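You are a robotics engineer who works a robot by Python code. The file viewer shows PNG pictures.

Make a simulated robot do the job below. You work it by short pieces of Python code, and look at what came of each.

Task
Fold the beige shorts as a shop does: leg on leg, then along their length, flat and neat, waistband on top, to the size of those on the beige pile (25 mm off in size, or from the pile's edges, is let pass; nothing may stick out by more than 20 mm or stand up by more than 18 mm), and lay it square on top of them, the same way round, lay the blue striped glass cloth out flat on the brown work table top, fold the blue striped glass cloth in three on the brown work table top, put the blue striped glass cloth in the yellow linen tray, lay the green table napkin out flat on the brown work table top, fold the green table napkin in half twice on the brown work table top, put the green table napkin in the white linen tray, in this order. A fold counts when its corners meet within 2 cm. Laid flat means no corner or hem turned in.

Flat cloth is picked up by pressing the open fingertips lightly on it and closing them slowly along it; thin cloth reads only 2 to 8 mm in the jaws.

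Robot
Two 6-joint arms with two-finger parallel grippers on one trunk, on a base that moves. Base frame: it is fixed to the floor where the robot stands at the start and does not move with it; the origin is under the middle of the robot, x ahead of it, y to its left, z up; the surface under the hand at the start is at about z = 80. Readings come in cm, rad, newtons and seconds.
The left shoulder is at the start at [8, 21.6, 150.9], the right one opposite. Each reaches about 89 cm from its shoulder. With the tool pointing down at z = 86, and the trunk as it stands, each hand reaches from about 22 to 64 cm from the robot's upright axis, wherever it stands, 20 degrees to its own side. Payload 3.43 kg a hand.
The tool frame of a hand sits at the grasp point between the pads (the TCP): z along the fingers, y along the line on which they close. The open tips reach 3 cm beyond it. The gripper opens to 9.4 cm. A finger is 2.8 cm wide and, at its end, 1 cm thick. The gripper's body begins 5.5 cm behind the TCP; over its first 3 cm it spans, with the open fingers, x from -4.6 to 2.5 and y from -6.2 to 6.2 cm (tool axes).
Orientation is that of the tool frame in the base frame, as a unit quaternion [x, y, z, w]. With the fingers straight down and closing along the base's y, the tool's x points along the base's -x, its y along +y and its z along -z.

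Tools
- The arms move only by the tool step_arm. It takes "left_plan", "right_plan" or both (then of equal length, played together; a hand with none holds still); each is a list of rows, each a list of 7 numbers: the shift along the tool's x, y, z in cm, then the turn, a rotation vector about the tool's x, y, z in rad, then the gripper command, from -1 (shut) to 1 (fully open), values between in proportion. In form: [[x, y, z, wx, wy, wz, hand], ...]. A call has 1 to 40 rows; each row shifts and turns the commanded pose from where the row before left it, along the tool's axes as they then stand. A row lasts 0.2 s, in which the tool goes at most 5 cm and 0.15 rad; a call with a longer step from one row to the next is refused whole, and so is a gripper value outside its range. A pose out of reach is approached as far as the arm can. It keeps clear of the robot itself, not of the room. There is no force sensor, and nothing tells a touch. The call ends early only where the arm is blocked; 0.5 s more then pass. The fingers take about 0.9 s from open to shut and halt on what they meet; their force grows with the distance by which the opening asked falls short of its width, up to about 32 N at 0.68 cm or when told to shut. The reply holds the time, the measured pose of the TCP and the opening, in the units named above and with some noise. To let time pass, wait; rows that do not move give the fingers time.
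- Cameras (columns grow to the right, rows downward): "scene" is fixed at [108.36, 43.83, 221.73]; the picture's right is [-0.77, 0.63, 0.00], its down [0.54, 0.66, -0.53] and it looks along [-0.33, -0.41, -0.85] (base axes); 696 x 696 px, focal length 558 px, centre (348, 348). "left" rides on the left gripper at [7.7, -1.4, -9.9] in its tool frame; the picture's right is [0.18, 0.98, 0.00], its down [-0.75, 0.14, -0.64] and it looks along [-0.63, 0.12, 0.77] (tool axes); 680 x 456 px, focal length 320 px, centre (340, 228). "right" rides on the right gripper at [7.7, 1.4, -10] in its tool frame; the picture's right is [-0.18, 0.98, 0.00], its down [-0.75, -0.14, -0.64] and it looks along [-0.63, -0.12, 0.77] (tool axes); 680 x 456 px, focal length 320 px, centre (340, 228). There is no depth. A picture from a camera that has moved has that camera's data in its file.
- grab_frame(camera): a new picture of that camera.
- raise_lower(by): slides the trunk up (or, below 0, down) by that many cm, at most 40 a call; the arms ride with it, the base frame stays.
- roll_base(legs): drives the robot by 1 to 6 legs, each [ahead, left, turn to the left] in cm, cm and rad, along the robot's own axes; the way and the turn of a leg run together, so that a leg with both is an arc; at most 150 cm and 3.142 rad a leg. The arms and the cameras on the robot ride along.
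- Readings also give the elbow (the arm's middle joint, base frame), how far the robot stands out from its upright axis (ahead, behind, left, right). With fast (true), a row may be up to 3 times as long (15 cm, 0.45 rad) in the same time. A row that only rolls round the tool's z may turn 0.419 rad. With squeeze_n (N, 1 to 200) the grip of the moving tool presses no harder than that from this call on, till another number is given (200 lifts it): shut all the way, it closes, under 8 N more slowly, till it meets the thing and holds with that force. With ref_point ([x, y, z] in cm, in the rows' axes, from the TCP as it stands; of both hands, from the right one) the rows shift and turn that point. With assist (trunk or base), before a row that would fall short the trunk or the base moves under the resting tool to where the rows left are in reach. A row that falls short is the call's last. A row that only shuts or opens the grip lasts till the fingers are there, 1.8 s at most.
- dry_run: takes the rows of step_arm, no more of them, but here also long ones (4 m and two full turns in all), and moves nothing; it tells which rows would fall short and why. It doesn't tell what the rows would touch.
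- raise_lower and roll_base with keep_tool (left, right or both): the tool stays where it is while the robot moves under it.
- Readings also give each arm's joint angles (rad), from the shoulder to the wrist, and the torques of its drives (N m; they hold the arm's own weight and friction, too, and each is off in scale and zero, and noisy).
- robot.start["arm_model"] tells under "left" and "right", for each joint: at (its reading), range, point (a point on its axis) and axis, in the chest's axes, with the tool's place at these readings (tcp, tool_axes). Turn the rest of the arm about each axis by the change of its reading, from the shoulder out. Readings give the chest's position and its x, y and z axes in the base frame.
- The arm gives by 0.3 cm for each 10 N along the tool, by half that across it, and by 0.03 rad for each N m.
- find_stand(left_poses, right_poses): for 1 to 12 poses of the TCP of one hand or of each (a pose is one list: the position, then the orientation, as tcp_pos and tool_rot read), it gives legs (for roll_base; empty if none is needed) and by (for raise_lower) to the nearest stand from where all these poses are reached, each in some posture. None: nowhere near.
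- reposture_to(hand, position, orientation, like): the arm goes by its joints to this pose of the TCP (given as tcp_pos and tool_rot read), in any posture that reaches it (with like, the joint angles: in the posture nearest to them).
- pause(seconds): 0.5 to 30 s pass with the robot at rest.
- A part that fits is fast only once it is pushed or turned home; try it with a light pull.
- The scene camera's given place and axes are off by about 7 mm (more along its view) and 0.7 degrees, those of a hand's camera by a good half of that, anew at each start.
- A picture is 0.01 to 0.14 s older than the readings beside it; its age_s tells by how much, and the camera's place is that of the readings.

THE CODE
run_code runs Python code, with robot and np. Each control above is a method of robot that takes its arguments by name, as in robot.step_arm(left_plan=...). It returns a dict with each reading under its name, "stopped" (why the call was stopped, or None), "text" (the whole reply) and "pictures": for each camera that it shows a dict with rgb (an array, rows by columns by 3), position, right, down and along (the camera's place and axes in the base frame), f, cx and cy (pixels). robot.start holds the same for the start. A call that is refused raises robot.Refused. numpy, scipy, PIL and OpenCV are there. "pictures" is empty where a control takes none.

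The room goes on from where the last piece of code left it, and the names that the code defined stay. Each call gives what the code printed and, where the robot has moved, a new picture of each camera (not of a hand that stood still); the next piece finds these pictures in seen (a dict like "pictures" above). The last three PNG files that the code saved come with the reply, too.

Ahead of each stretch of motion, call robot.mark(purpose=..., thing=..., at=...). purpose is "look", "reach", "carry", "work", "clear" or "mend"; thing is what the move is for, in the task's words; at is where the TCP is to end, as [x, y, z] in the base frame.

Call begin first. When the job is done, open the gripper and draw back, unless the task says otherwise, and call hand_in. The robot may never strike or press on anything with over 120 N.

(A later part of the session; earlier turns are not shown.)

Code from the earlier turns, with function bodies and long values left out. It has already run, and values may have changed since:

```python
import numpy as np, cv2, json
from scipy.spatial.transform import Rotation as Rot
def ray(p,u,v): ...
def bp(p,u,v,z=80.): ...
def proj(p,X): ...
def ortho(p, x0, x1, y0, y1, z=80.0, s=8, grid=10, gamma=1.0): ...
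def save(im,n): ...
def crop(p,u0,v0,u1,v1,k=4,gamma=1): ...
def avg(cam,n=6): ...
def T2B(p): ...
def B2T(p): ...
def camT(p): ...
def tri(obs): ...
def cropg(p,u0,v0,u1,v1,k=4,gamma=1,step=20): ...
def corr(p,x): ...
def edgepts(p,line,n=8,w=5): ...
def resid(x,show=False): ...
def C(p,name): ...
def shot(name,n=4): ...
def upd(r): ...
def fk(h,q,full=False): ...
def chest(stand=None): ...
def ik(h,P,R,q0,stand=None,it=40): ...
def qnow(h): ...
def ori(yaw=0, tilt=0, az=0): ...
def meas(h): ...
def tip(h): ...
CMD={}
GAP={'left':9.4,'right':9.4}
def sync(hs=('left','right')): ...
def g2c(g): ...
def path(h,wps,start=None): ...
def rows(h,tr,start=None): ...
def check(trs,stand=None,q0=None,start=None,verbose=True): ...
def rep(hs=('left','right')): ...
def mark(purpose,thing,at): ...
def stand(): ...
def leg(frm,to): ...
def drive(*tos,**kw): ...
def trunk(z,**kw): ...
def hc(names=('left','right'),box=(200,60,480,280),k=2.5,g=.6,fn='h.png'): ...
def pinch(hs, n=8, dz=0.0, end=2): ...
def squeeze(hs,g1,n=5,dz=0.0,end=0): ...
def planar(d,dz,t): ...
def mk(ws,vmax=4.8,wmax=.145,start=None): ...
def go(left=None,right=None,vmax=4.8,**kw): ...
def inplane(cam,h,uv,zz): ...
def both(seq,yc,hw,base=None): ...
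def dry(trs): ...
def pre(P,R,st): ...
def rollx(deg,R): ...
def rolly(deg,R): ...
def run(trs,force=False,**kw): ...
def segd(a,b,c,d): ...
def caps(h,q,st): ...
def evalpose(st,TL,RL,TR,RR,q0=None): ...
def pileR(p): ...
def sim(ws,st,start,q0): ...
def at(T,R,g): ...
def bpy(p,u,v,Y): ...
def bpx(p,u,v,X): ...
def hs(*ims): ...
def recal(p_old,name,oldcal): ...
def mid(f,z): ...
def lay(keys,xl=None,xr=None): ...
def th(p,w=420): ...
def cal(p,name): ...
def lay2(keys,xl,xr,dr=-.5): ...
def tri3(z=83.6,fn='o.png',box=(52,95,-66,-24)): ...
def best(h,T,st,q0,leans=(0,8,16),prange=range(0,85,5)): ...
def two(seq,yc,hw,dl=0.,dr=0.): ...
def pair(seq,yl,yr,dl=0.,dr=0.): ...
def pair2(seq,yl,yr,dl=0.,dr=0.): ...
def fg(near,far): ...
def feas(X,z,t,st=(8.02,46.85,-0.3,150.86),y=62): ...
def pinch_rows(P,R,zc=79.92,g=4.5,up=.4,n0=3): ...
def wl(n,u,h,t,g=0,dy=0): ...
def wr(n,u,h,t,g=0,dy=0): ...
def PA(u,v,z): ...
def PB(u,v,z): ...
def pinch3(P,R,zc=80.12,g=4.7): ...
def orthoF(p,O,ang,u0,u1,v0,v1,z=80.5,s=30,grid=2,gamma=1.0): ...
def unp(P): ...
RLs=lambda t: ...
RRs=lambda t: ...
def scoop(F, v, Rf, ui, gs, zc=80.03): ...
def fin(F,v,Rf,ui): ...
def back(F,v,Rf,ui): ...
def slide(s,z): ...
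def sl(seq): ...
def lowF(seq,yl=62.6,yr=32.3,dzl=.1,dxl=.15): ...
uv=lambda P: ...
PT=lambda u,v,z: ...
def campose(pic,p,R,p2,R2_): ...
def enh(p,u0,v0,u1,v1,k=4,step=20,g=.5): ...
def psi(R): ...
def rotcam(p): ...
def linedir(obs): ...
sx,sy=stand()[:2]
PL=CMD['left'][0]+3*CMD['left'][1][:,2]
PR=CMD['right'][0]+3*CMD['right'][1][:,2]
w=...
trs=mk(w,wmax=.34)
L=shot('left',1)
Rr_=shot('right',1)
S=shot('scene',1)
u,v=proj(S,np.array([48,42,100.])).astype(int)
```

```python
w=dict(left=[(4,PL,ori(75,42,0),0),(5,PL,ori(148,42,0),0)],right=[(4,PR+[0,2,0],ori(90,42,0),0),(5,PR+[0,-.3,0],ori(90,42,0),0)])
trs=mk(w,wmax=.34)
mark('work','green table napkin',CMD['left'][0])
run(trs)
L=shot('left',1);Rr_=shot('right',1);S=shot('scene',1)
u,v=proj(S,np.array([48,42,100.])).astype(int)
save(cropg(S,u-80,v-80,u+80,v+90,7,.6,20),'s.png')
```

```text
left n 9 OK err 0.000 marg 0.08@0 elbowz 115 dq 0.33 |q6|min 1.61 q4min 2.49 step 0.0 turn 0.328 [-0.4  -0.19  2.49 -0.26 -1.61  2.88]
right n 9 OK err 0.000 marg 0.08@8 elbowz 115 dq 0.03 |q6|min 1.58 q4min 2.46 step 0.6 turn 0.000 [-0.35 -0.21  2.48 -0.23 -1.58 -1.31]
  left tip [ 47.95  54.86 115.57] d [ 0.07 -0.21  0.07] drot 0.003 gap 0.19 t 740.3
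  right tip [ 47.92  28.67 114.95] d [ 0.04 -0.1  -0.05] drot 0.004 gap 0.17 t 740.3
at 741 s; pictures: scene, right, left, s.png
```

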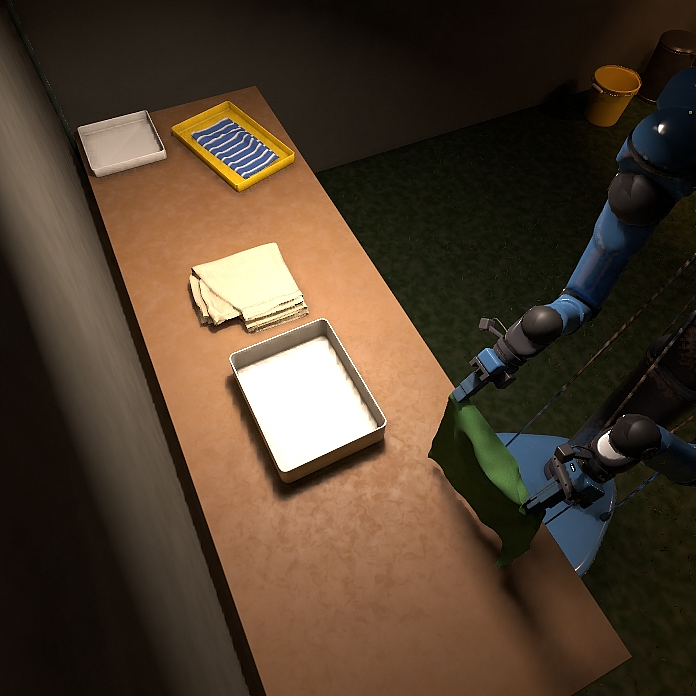

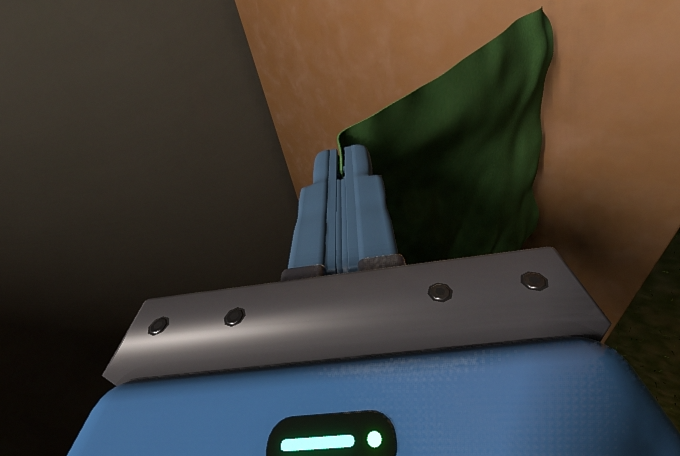

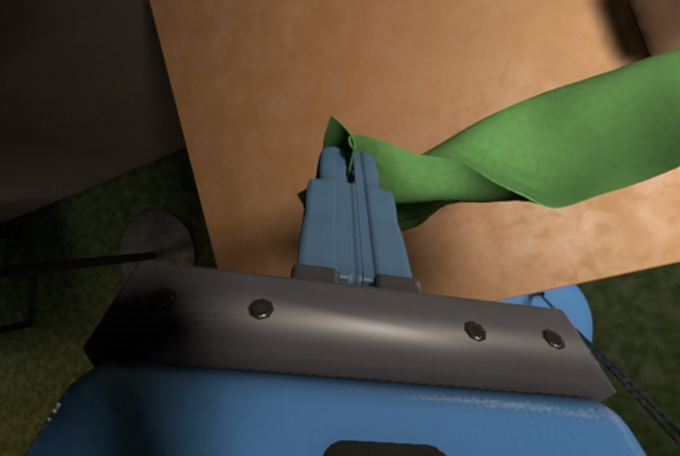

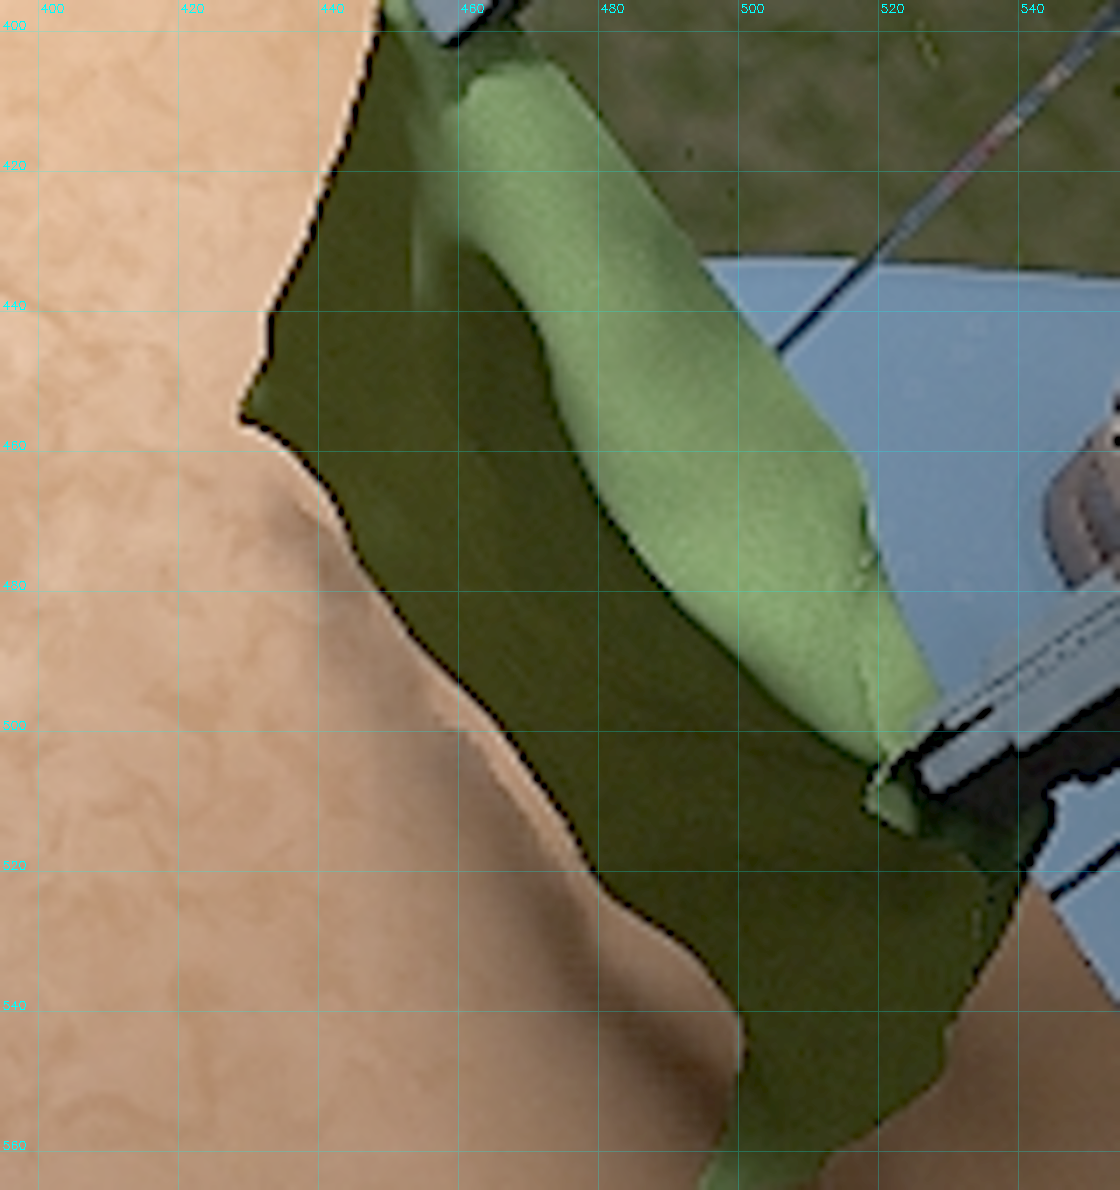

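```python
L=shot('left',3);Rr_=shot('right',3);S=shot('scene',3)
save(cropg(S,415,385,560,590,6,.5,20),'s.png')
print(tri([(Rr_,541,8),(S,428.5,455)]))
print([bp(S,497,568,z).round(1) for z in (82,85,88)],[bp(S,529,549,z).round(1) for z in (85,90,95)])
save(cropg(Rr_,320,0,600,280,4,.5,20),'r.png')
```

```text
(array([49.4 , 28.07, 83.11]), array([0.27, 0.27]))
[array([48.6, 59.4, 82. ]), array([49.6, 59.5, 85. ]), array([50.6, 59.7, 88. ])] [array([40.4, 59.3, 85. ]), array([42.4, 59.6, 90. ]), array([44.4, 59.9, 95. ])]
at 743 s; pictures: s.png, r.png
```

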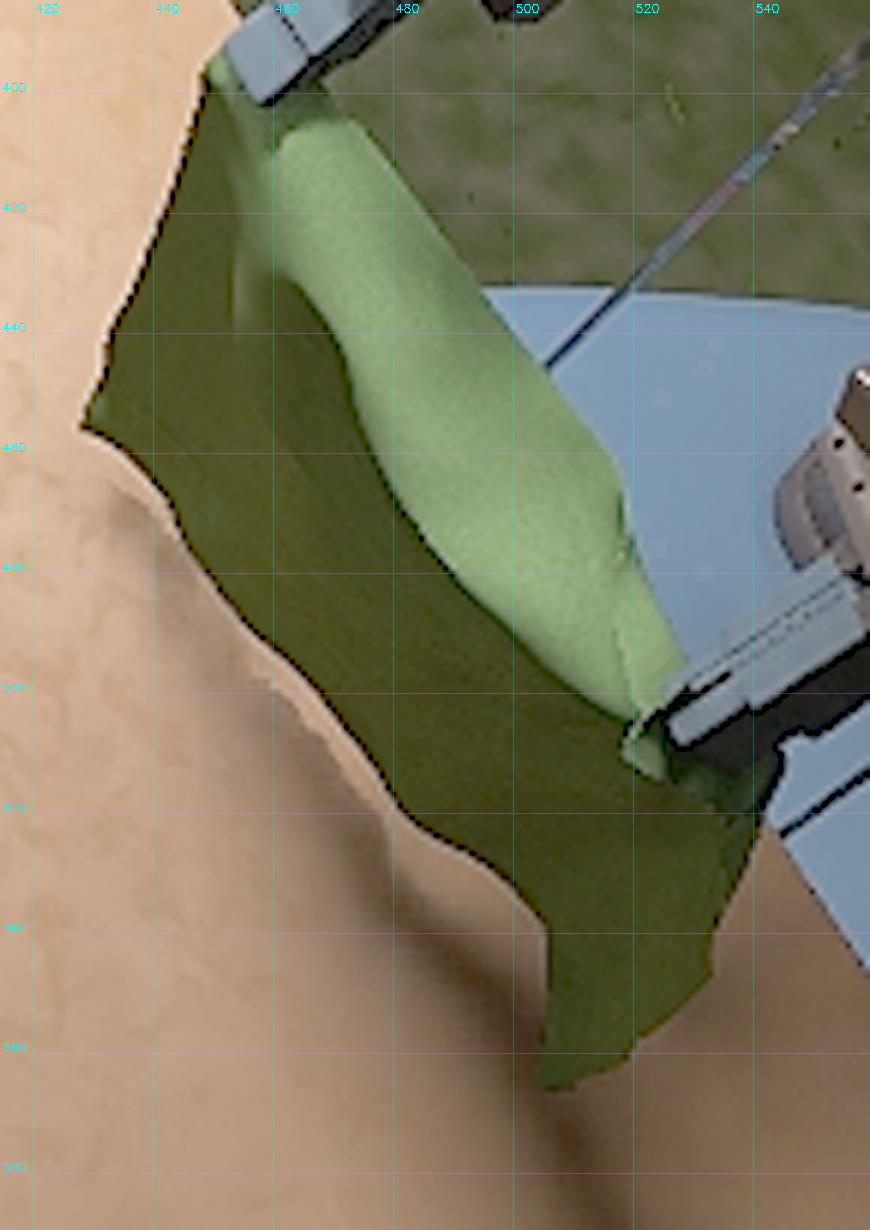

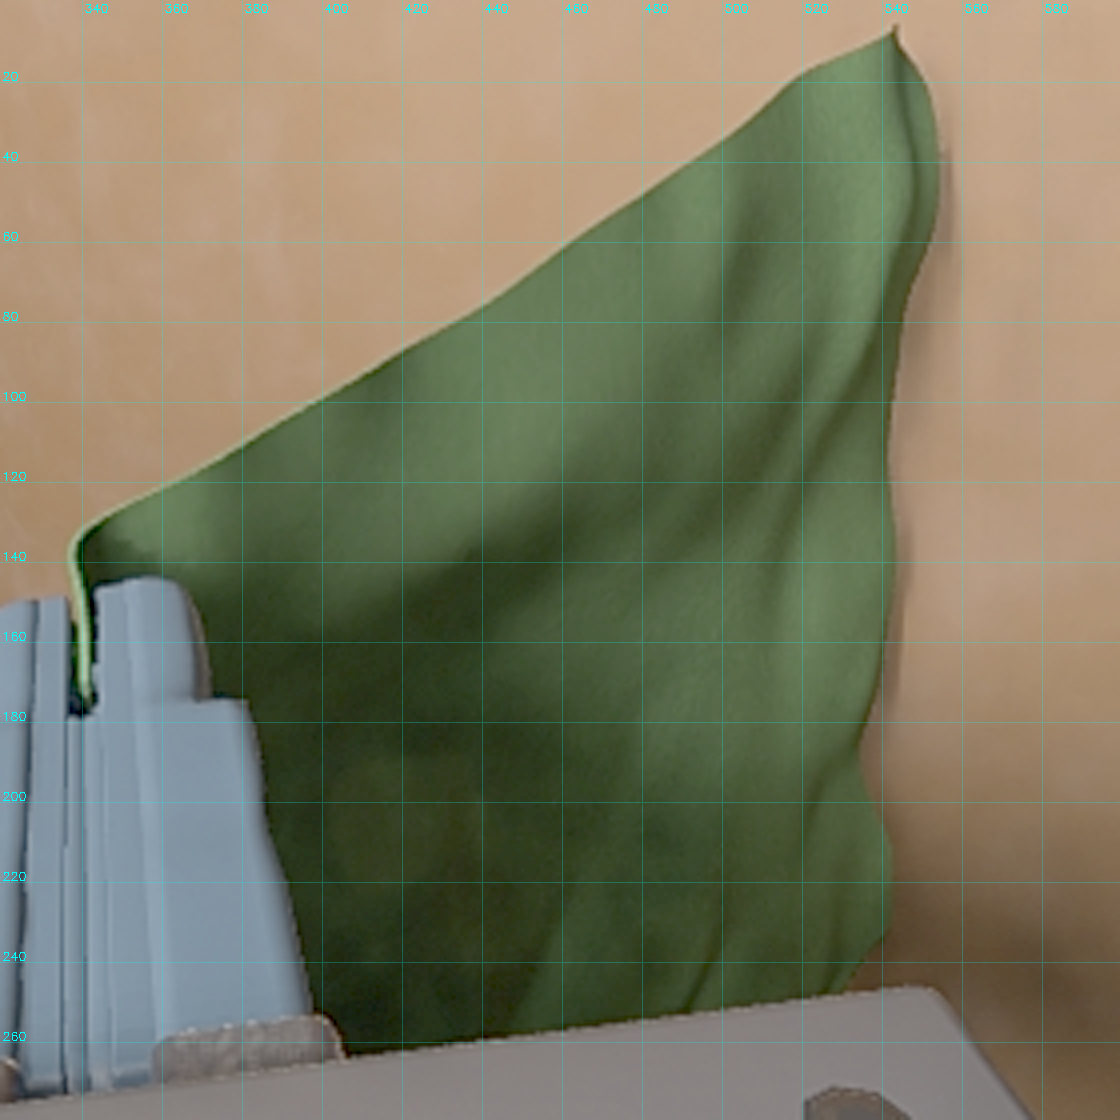

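```python
stA=(-17.5,36,0,150.9)
def relmove(st0,st1,start):
    # poses riding with the robot
    Rz=Rot.from_euler('z',st1[2]-st0[2],degrees=True).as_matrix()
    return {h:(Rz@(P-[st0[0],st0[1],st0[3]])+[st1[0],st1[1],st1[3]],Rz@R,G) for h,(P,R,G) in start.items()}
s=stand();st0=(s[0],s[1],np.degrees(s[2]),s[3]);cur={h:(CMD[h][0],CMD[h][1],GAP[h]) for h in('left','right')};q0={h:qnow(h) for h in cur}
c1=relmove(st0,stA,cur)
W1=dict(left=[(9,[27.5,60,107],ori(163,22,0),0)],right=[(9,[27.5,32.7,107],ori(90,22,0),0)])
e1,q1=sim(W1,stA,c1,q0)
for tz in (137,134):
    stB=(9.5,36,0,tz);c2=relmove(stA,stB,e1);print({h:(P+3*R[:,2]).round(1) for h,(P,R,G) in c2.items()})
    W2=dict(left=[(5,[62,60,86],ori(165,8,0),0),(4,[66.5,60,82],ori(167,0,0),0),(2,[67.5,60,80],ori(167,0,0),0)],right=[(5,[62,32.7,86],ori(90,6,0),0),(4,[66.5,32.7,82],ori(90,-6,0),0),(2,[71,32.7,82],ori(90,-8,0),0)])
    e2,q2=sim(W2,stB,c2,q1)
```

```text
left n 9 OK err 0.001 marg 0.09@0 elbowz 114 dq 0.08 |q6|min 1.63 q4min 2.26 step 2.3 turn 0.060 [ 0.09 -0.11  2.26  0.03 -1.77  2.77]
right n 9 OK err 0.000 marg 0.09@0 elbowz 114 dq 0.06 |q6|min 1.61 q4min 2.11 step 2.1 turn 0.048 [-0.57  0.03  2.11 -0.21 -1.81 -1.08]
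{'left': array([54.5, 60. , 93.1]), 'right': array([54.5, 32.7, 93.1])}
left n 11 OK err 0.001 marg 0.14@10 elbowz 101 dq 0.14 |q6|min 1.63 q4min 1.21 step 2.8 turn 0.057 [ 0.05  0.42  1.21  0.   -1.63  2.87]
right n 11 OK err 0.001 marg 0.18@0 elbowz 101 dq 0.25 |q6|min 1.50 q4min 0.53 step 2.8 turn 0.065 [-0.31  0.83  0.53  0.04 -1.5  -1.27]
{'left': array([54.5, 60. , 90.1]), 'right': array([54.5, 32.7, 90.1])}
left n 11 OK err 0.000 marg 0.14@10 elbowz 98 dq 0.12 |q6|min 1.72 q4min 1.30 step 2.4 turn 0.057 [ 0.05  0.42  1.3   0.   -1.72  2.87]
right n 11 OK err 0.000 marg 0.14@3 elbowz 98 dq 0.20 |q6|min 1.64 q4min 0.72 step 2.7 turn 0.065 [-0.31  0.78  0.72  0.04 -1.64 -1.26]
at 743 s; pictures: none, as the robot has not moved
```

```python
mark('work','green table napkin',[27,46,95])
drive((-17.5,36,0))
sx=stand()[0]
go(left=[(10,[sx+45,60,107],ori(163,22,0),0)],right=[(10,[sx+45,32.7,107],ori(90,22,0),0)])
trunk(135.5)
L=shot('left',1);Rr_=shot('right',1);S=shot('scene',1)
u,v=proj(S,np.array([28,46,85.])).astype(int)
save(cropg(S,u-80,v-80,u+80,v+80,7,.6,20),'s.png')
```

```text
drive [[-20.36, -6.54, 0.0]] stopped None stand [-17.4  36. ] 0.1 deg z 150.8 dt 5.4
left n 10 OK err 0.001 marg 0.08@0 elbowz 114 dq 0.07 |q6|min 1.64 q4min 2.26 step 2.1 turn 0.054 [ 0.09 -0.11  2.26  0.03 -1.77  2.77]
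right n 10 OK err 0.001 marg 0.09@0 elbowz 114 dq 0.06 |q6|min 1.61 q4min 2.11 step 1.9 turn 0.043 [-0.57  0.03  2.11 -0.21 -1.81 -1.08]
  left tip [ 27.81  60.11 106.88] d [ 0.22  0.09 -0.12] drot 0.008 gap 0.19 t 748.5
  right tip [ 27.79  32.79 106.86] d [ 0.22  0.1  -0.14] drot 0.005 gap 0.17 t 748.5
trunk 135.8 None
at 752 s; pictures: scene, right, left, s.png
```

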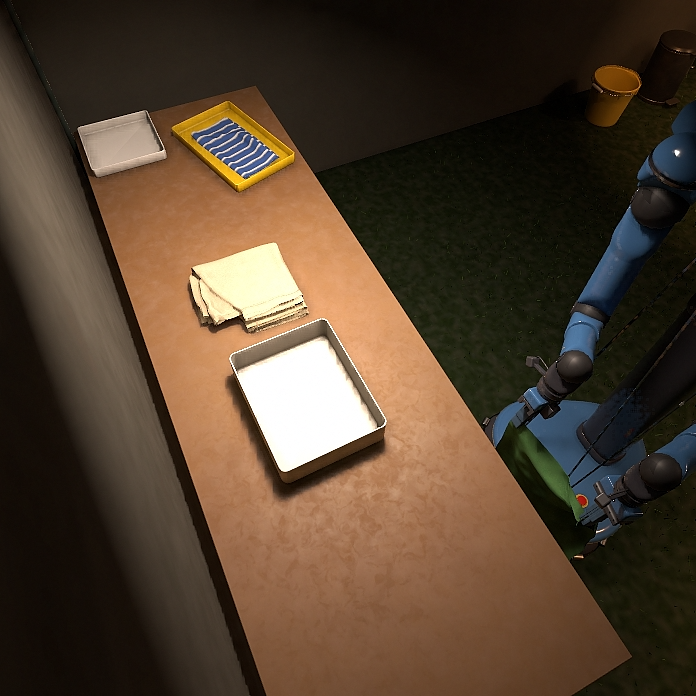

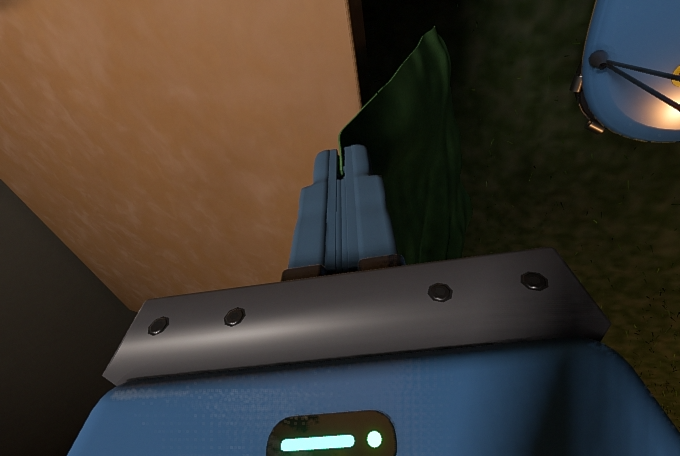

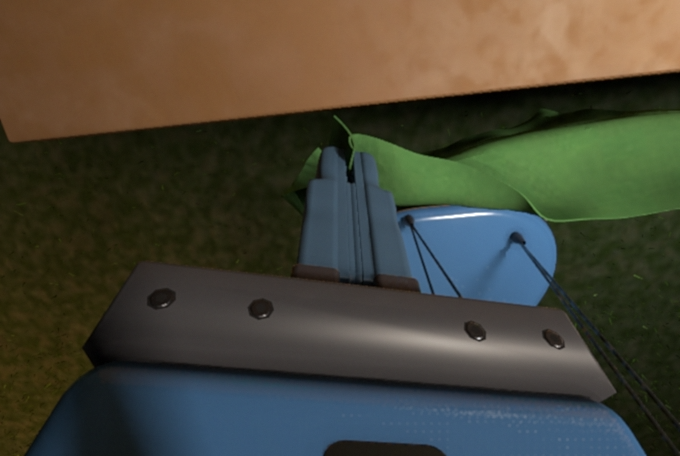

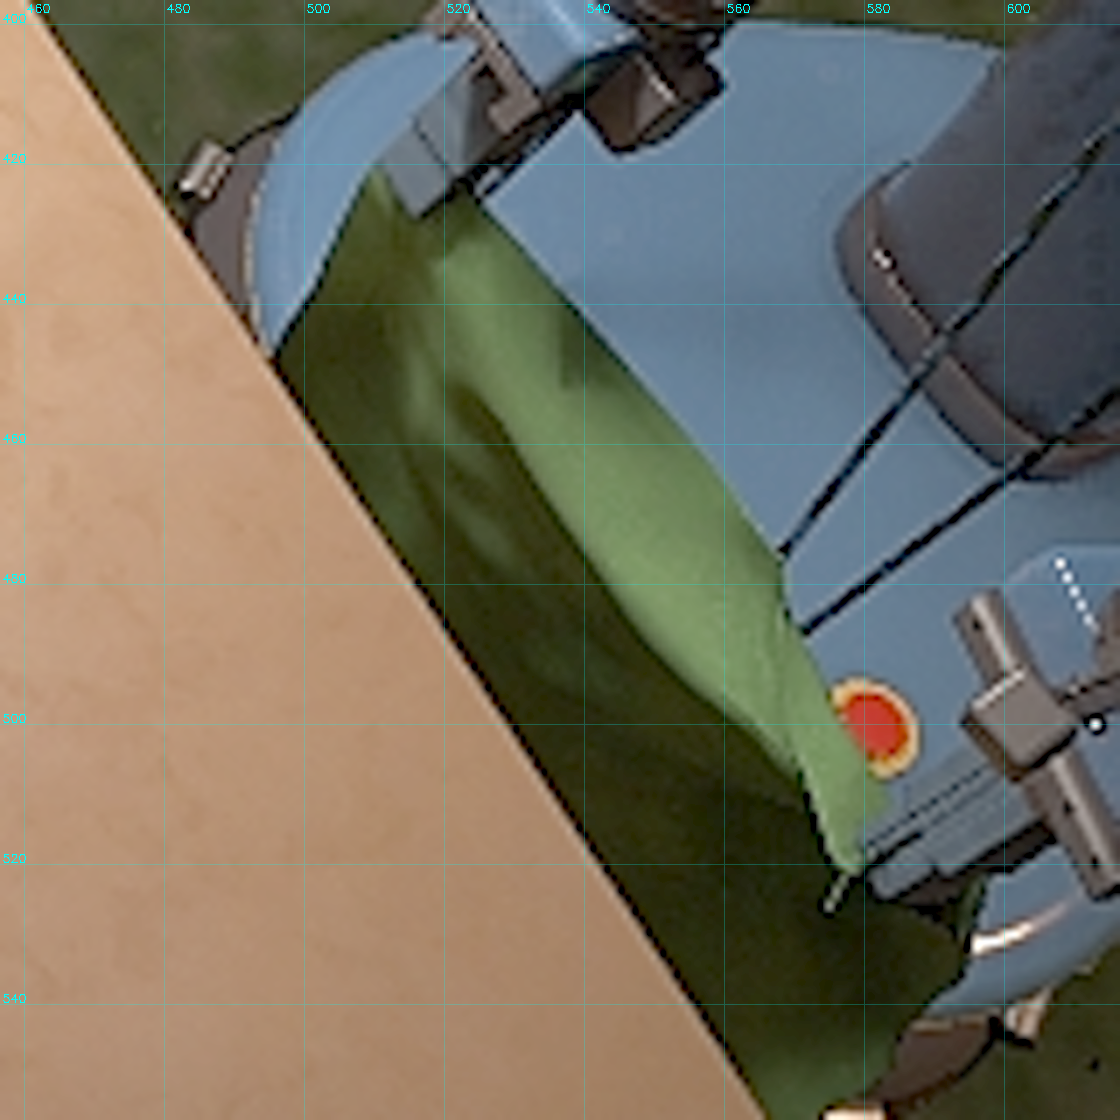

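```python
mark('work','green table napkin',[53,46,94])
drive((9.3,36,0))
rep()
L=shot('left',3);Rr_=shot('right',3);S=shot('scene',3)
u,v=proj(S,np.array([45,46,85.])).astype(int)
save(cropg(S,u-90,v-90,u+90,v+90,6,.7,20),'s.png')
save(crop(L,150,40,680,300,2.5,.7),'l.png');save(crop(Rr_,200,0,680,280,2.5,.7),'r.png')
```

```text
drive [[26.4, -0.07, -0.0]] stopped None stand [ 8.  35.9] 0.1 deg z 135.6 dt 3.4
  left tip [53.14 60.21 91.75] d [0. 0. 0.] drot 0.000 gap 0.19 t 754.4
  right tip [53.04 32.78 91.63] d [0. 0. 0.] drot 0.000 gap 0.17 t 754.4
at 755 s; pictures: scene, right, left, s.png, l.png, r.png
```

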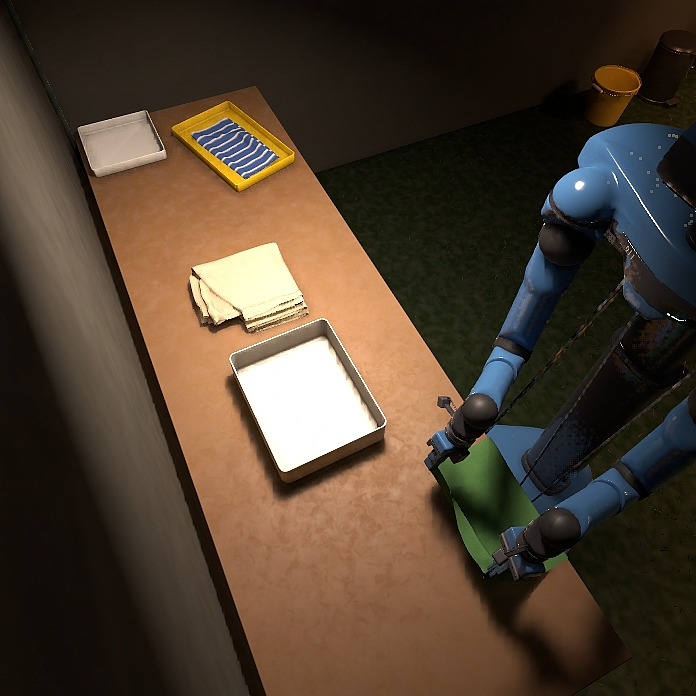

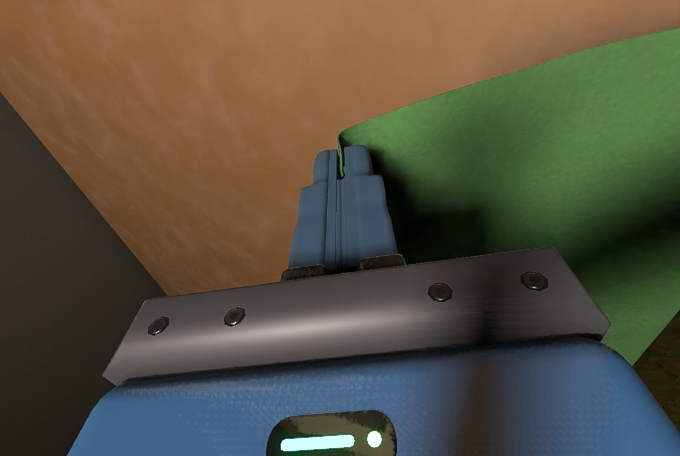

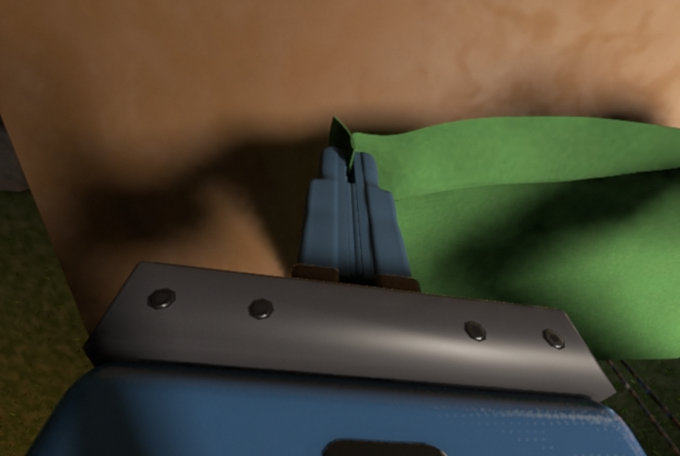

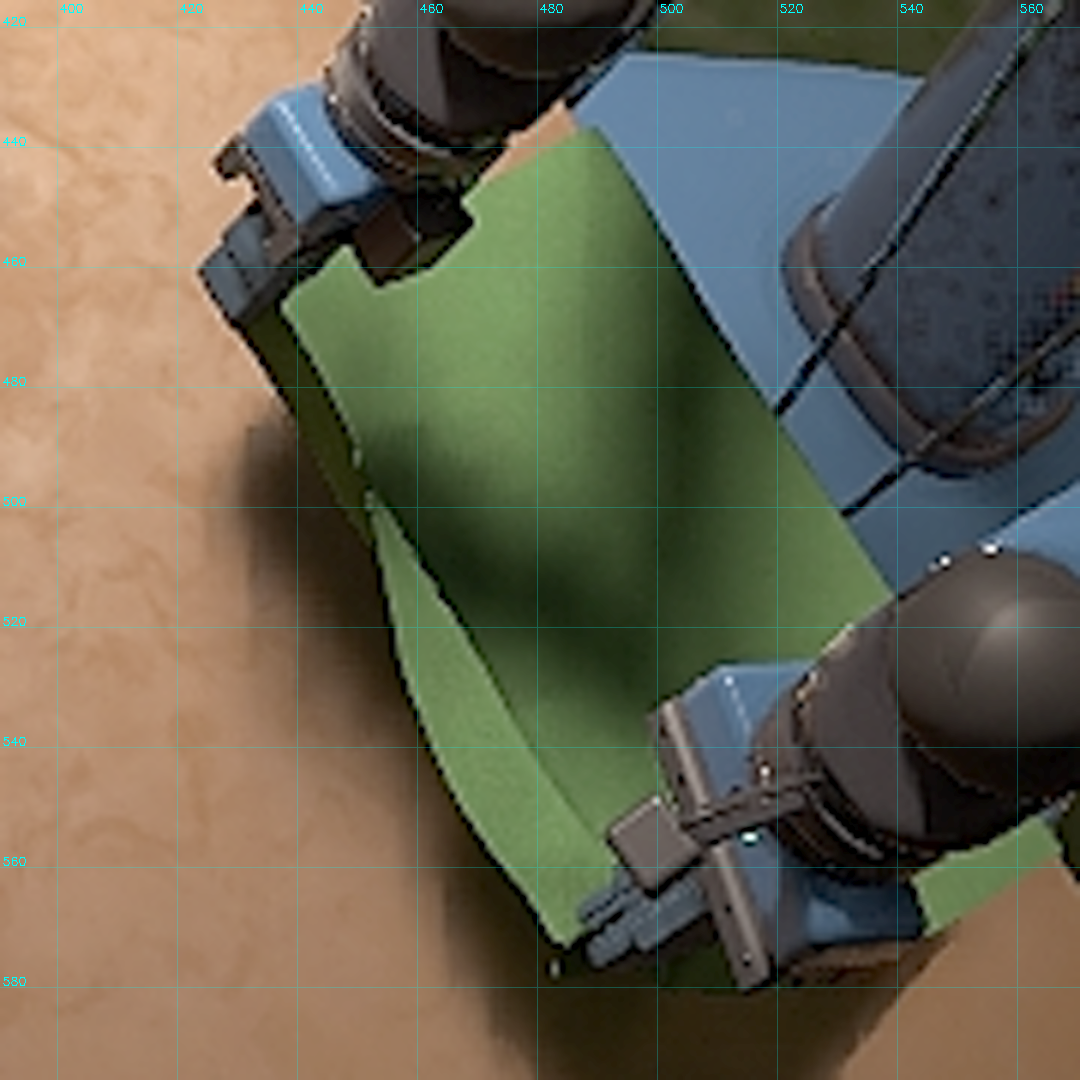

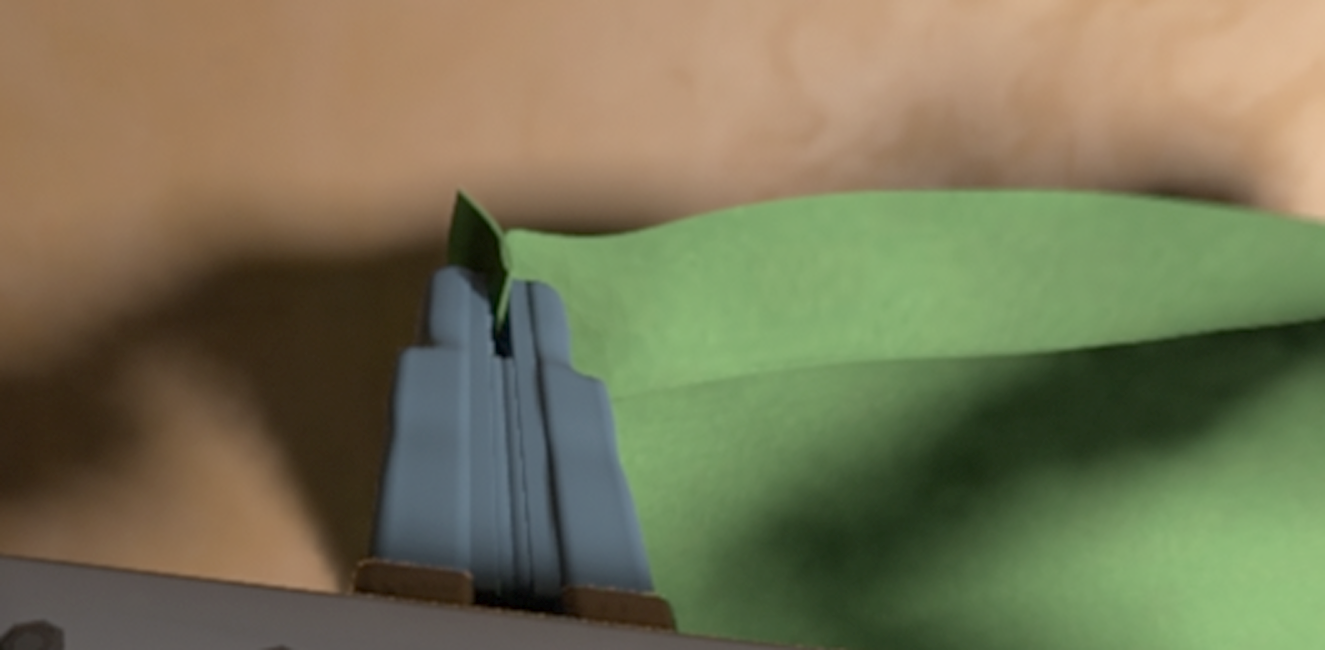

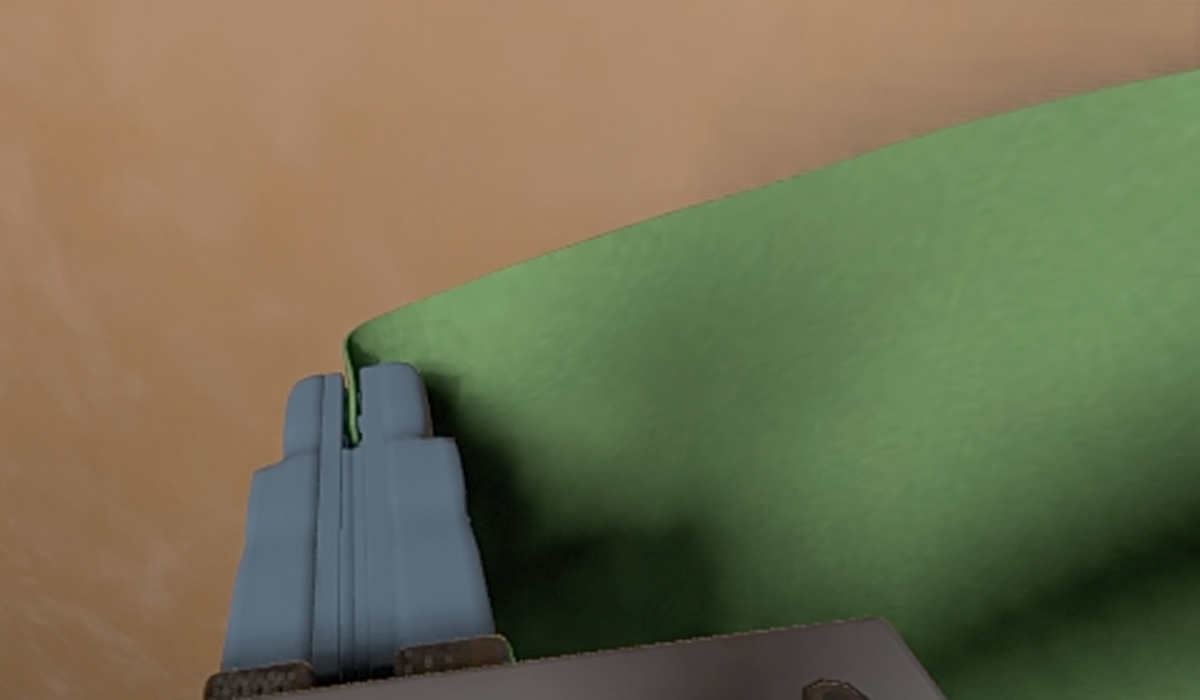

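```python
W2=dict(left=[(5,[61,60.2,85.5],ori(166,8,0),0),(5,[67,60.2,82.0],ori(168,0,0),0)],right=[(5,[61,32.7,85.8],ori(90,7,0),0),(5,[66.5,32.7,82.2],ori(90,-4,0),0)])
trs=mk(W2);check(trs)
s=stand();st0=(s[0],s[1],np.degrees(s[2]),s[3])
sim(dict(right=[(4,[70.5,32.7,82.5],ori(90,0,0),6)]),st0,{h:t[-1] for h,t in trs.items()},dict(check.q))
mark('work','green table napkin',[67,46,85])
run(trs)
L=shot('left',3);Rr_=shot('right',3);S=shot('scene',4)
save(ortho(S,26,76,22,74,80.3,20,5),'s.png')
save(crop(L,150,40,680,300,2.5,.7),'l.png');save(crop(Rr_,200,0,680,280,2.5,.7),'r.png')
```

```text
left n 10 OK err 0.001 marg 0.12@9 elbowz 99 dq 0.14 |q6|min 1.71 q4min 1.26 step 2.7 turn 0.058 [ 0.05  0.45  1.26 -0.   -1.71  2.88]
right n 10 OK err 0.000 marg 0.18@1 elbowz 100 dq 0.14 |q6|min 1.69 q4min 1.03 step 2.7 turn 0.061 [-0.34  0.59  1.03  0.02 -1.69 -1.23]
right n 4 OK err 0.001 marg 0.34@0 elbowz 108 dq 0.06 |q6|min 1.57 q4min 0.88 step 1.3 turn 0.021 [-0.32  0.68  0.88 -0.   -1.57 -1.25]
left n 10 OK err 0.001 marg 0.12@9 elbowz 99 dq 0.14 |q6|min 1.71 q4min 1.26 step 2.7 turn 0.058 [ 0.05  0.45  1.26 -0.   -1.71  2.88]
right n 10 OK err 0.000 marg 0.18@1 elbowz 100 dq 0.14 |q6|min 1.69 q4min 1.03 step 2.7 turn 0.061 [-0.34  0.59  1.03  0.02 -1.69 -1.23]
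  left tip [67.2  60.03 81.84] d [ 0.19 -0.17 -0.16] drot 0.003 gap 0.19 t 757.9
  right tip [66.52 32.75 82.22] d [0.03 0.05 0.02] drot 0.005 gap 0.17 t 757.9
at 758 s; pictures: scene, right, left, s.png, l.png, r.png
```

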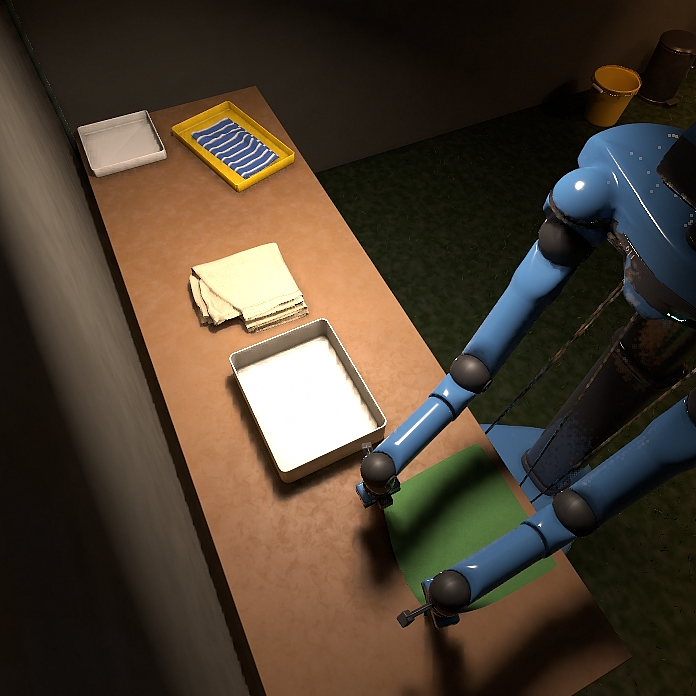

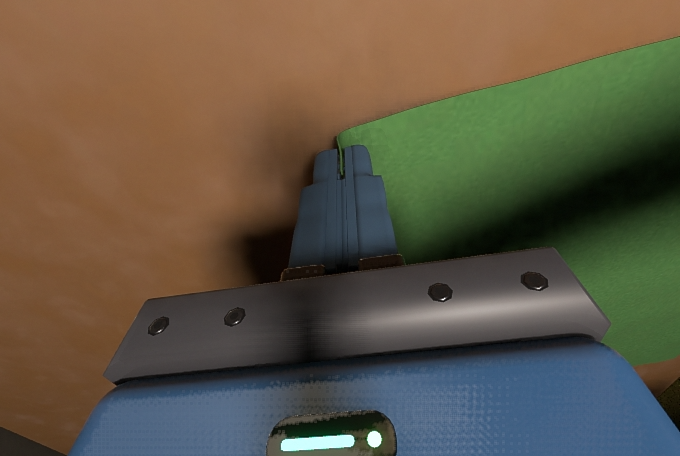

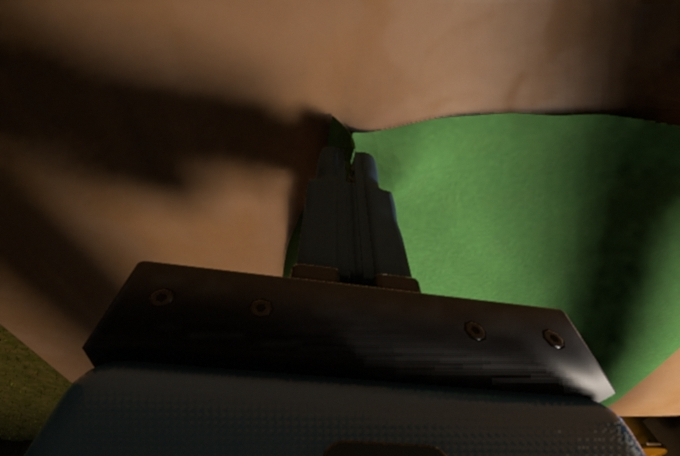

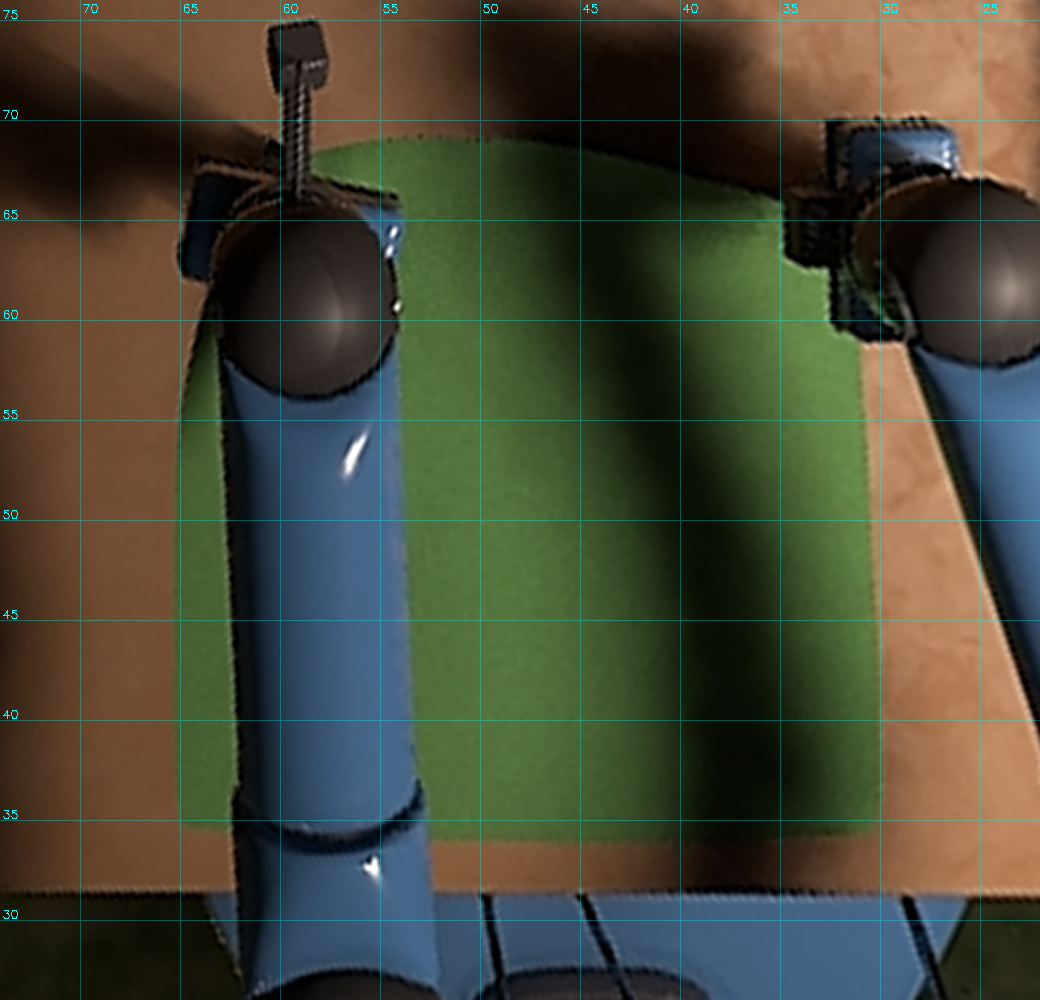

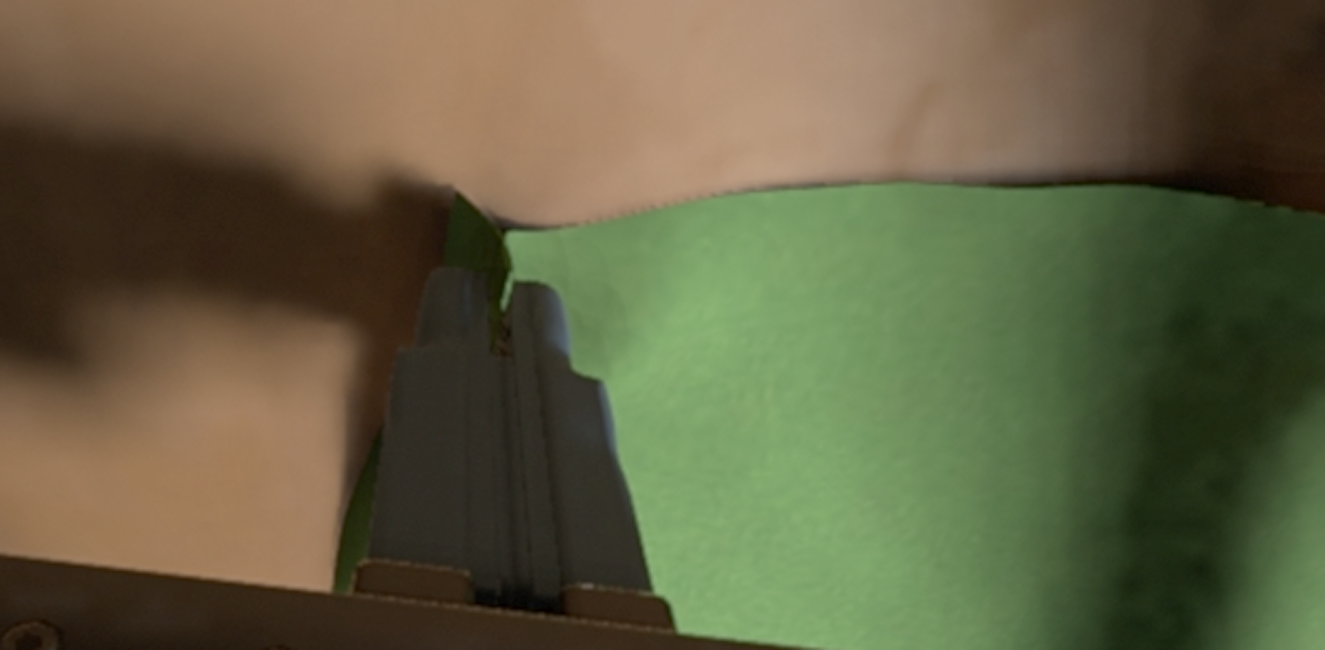

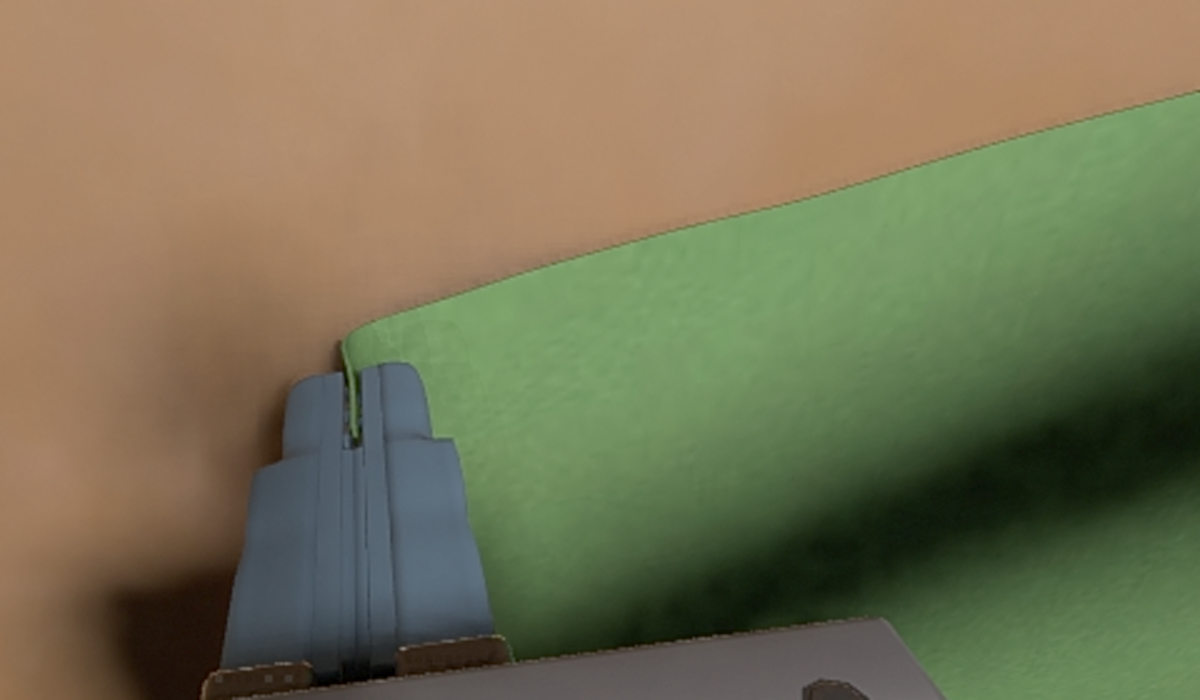

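```python
RLf=ori(168,0,0)
W=dict(left=[(3,[67.0,59.75,80.4],RLf,0),(2,[67.0,59.7,80.0],RLf,0),(8,[66.9,62.2,80.0],RLf,5.0),(2,[66.9,62.3,80.05],RLf,5.0),(4,[66.5,62.3,85],RLf,5.0)],
       right=[(3,[66.7,32.6,81.6],ori(90,-5,0),0),(2,[66.8,32.6,81.5],ori(90,-5,0),0),(8,[70.2,32.6,81.5],ori(90,-2,0),5.5),(2,[71.2,32.6,81.8],ori(90,0,0),5.5),(4,[71,32.6,86],ori(90,0,0),5.5)])
mark('clear','green table napkin',[67,47,88])
go(**W)
L=shot('left',3);Rr_=shot('right',3);S=shot('scene',4)
save(ortho(S,26,76,22,74,80.3,20,5),'s.png')
save(crop(L,150,0,680,300,2.5,.6),'l.png');save(crop(Rr_,200,0,680,280,2.5,.7),'r.png')
```

```text
left n 19 OK err 0.000 marg 0.11@4 elbowz 104 dq 0.06 |q6|min 1.65 q4min 1.20 step 1.7 turn 0.000 [ 0.09  0.44  1.37  0.   -1.81  2.84]
right n 19 OK err 0.001 marg 0.32@0 elbowz 108 dq 0.06 |q6|min 1.52 q4min 0.80 step 1.4 turn 0.019 [-0.32  0.69  0.99 -0.   -1.68 -1.25]
  left tip [66.53 62.25 84.93] d [ 0.02 -0.05 -0.07] drot 0.004 gap 5.03 t 762.0
  right tip [71.27 32.58 85.92] d [ 0.28 -0.02 -0.08] drot 0.004 gap 5.44 t 762.0
at 762 s; pictures: scene, right, left, s.png, l.png, r.png
```

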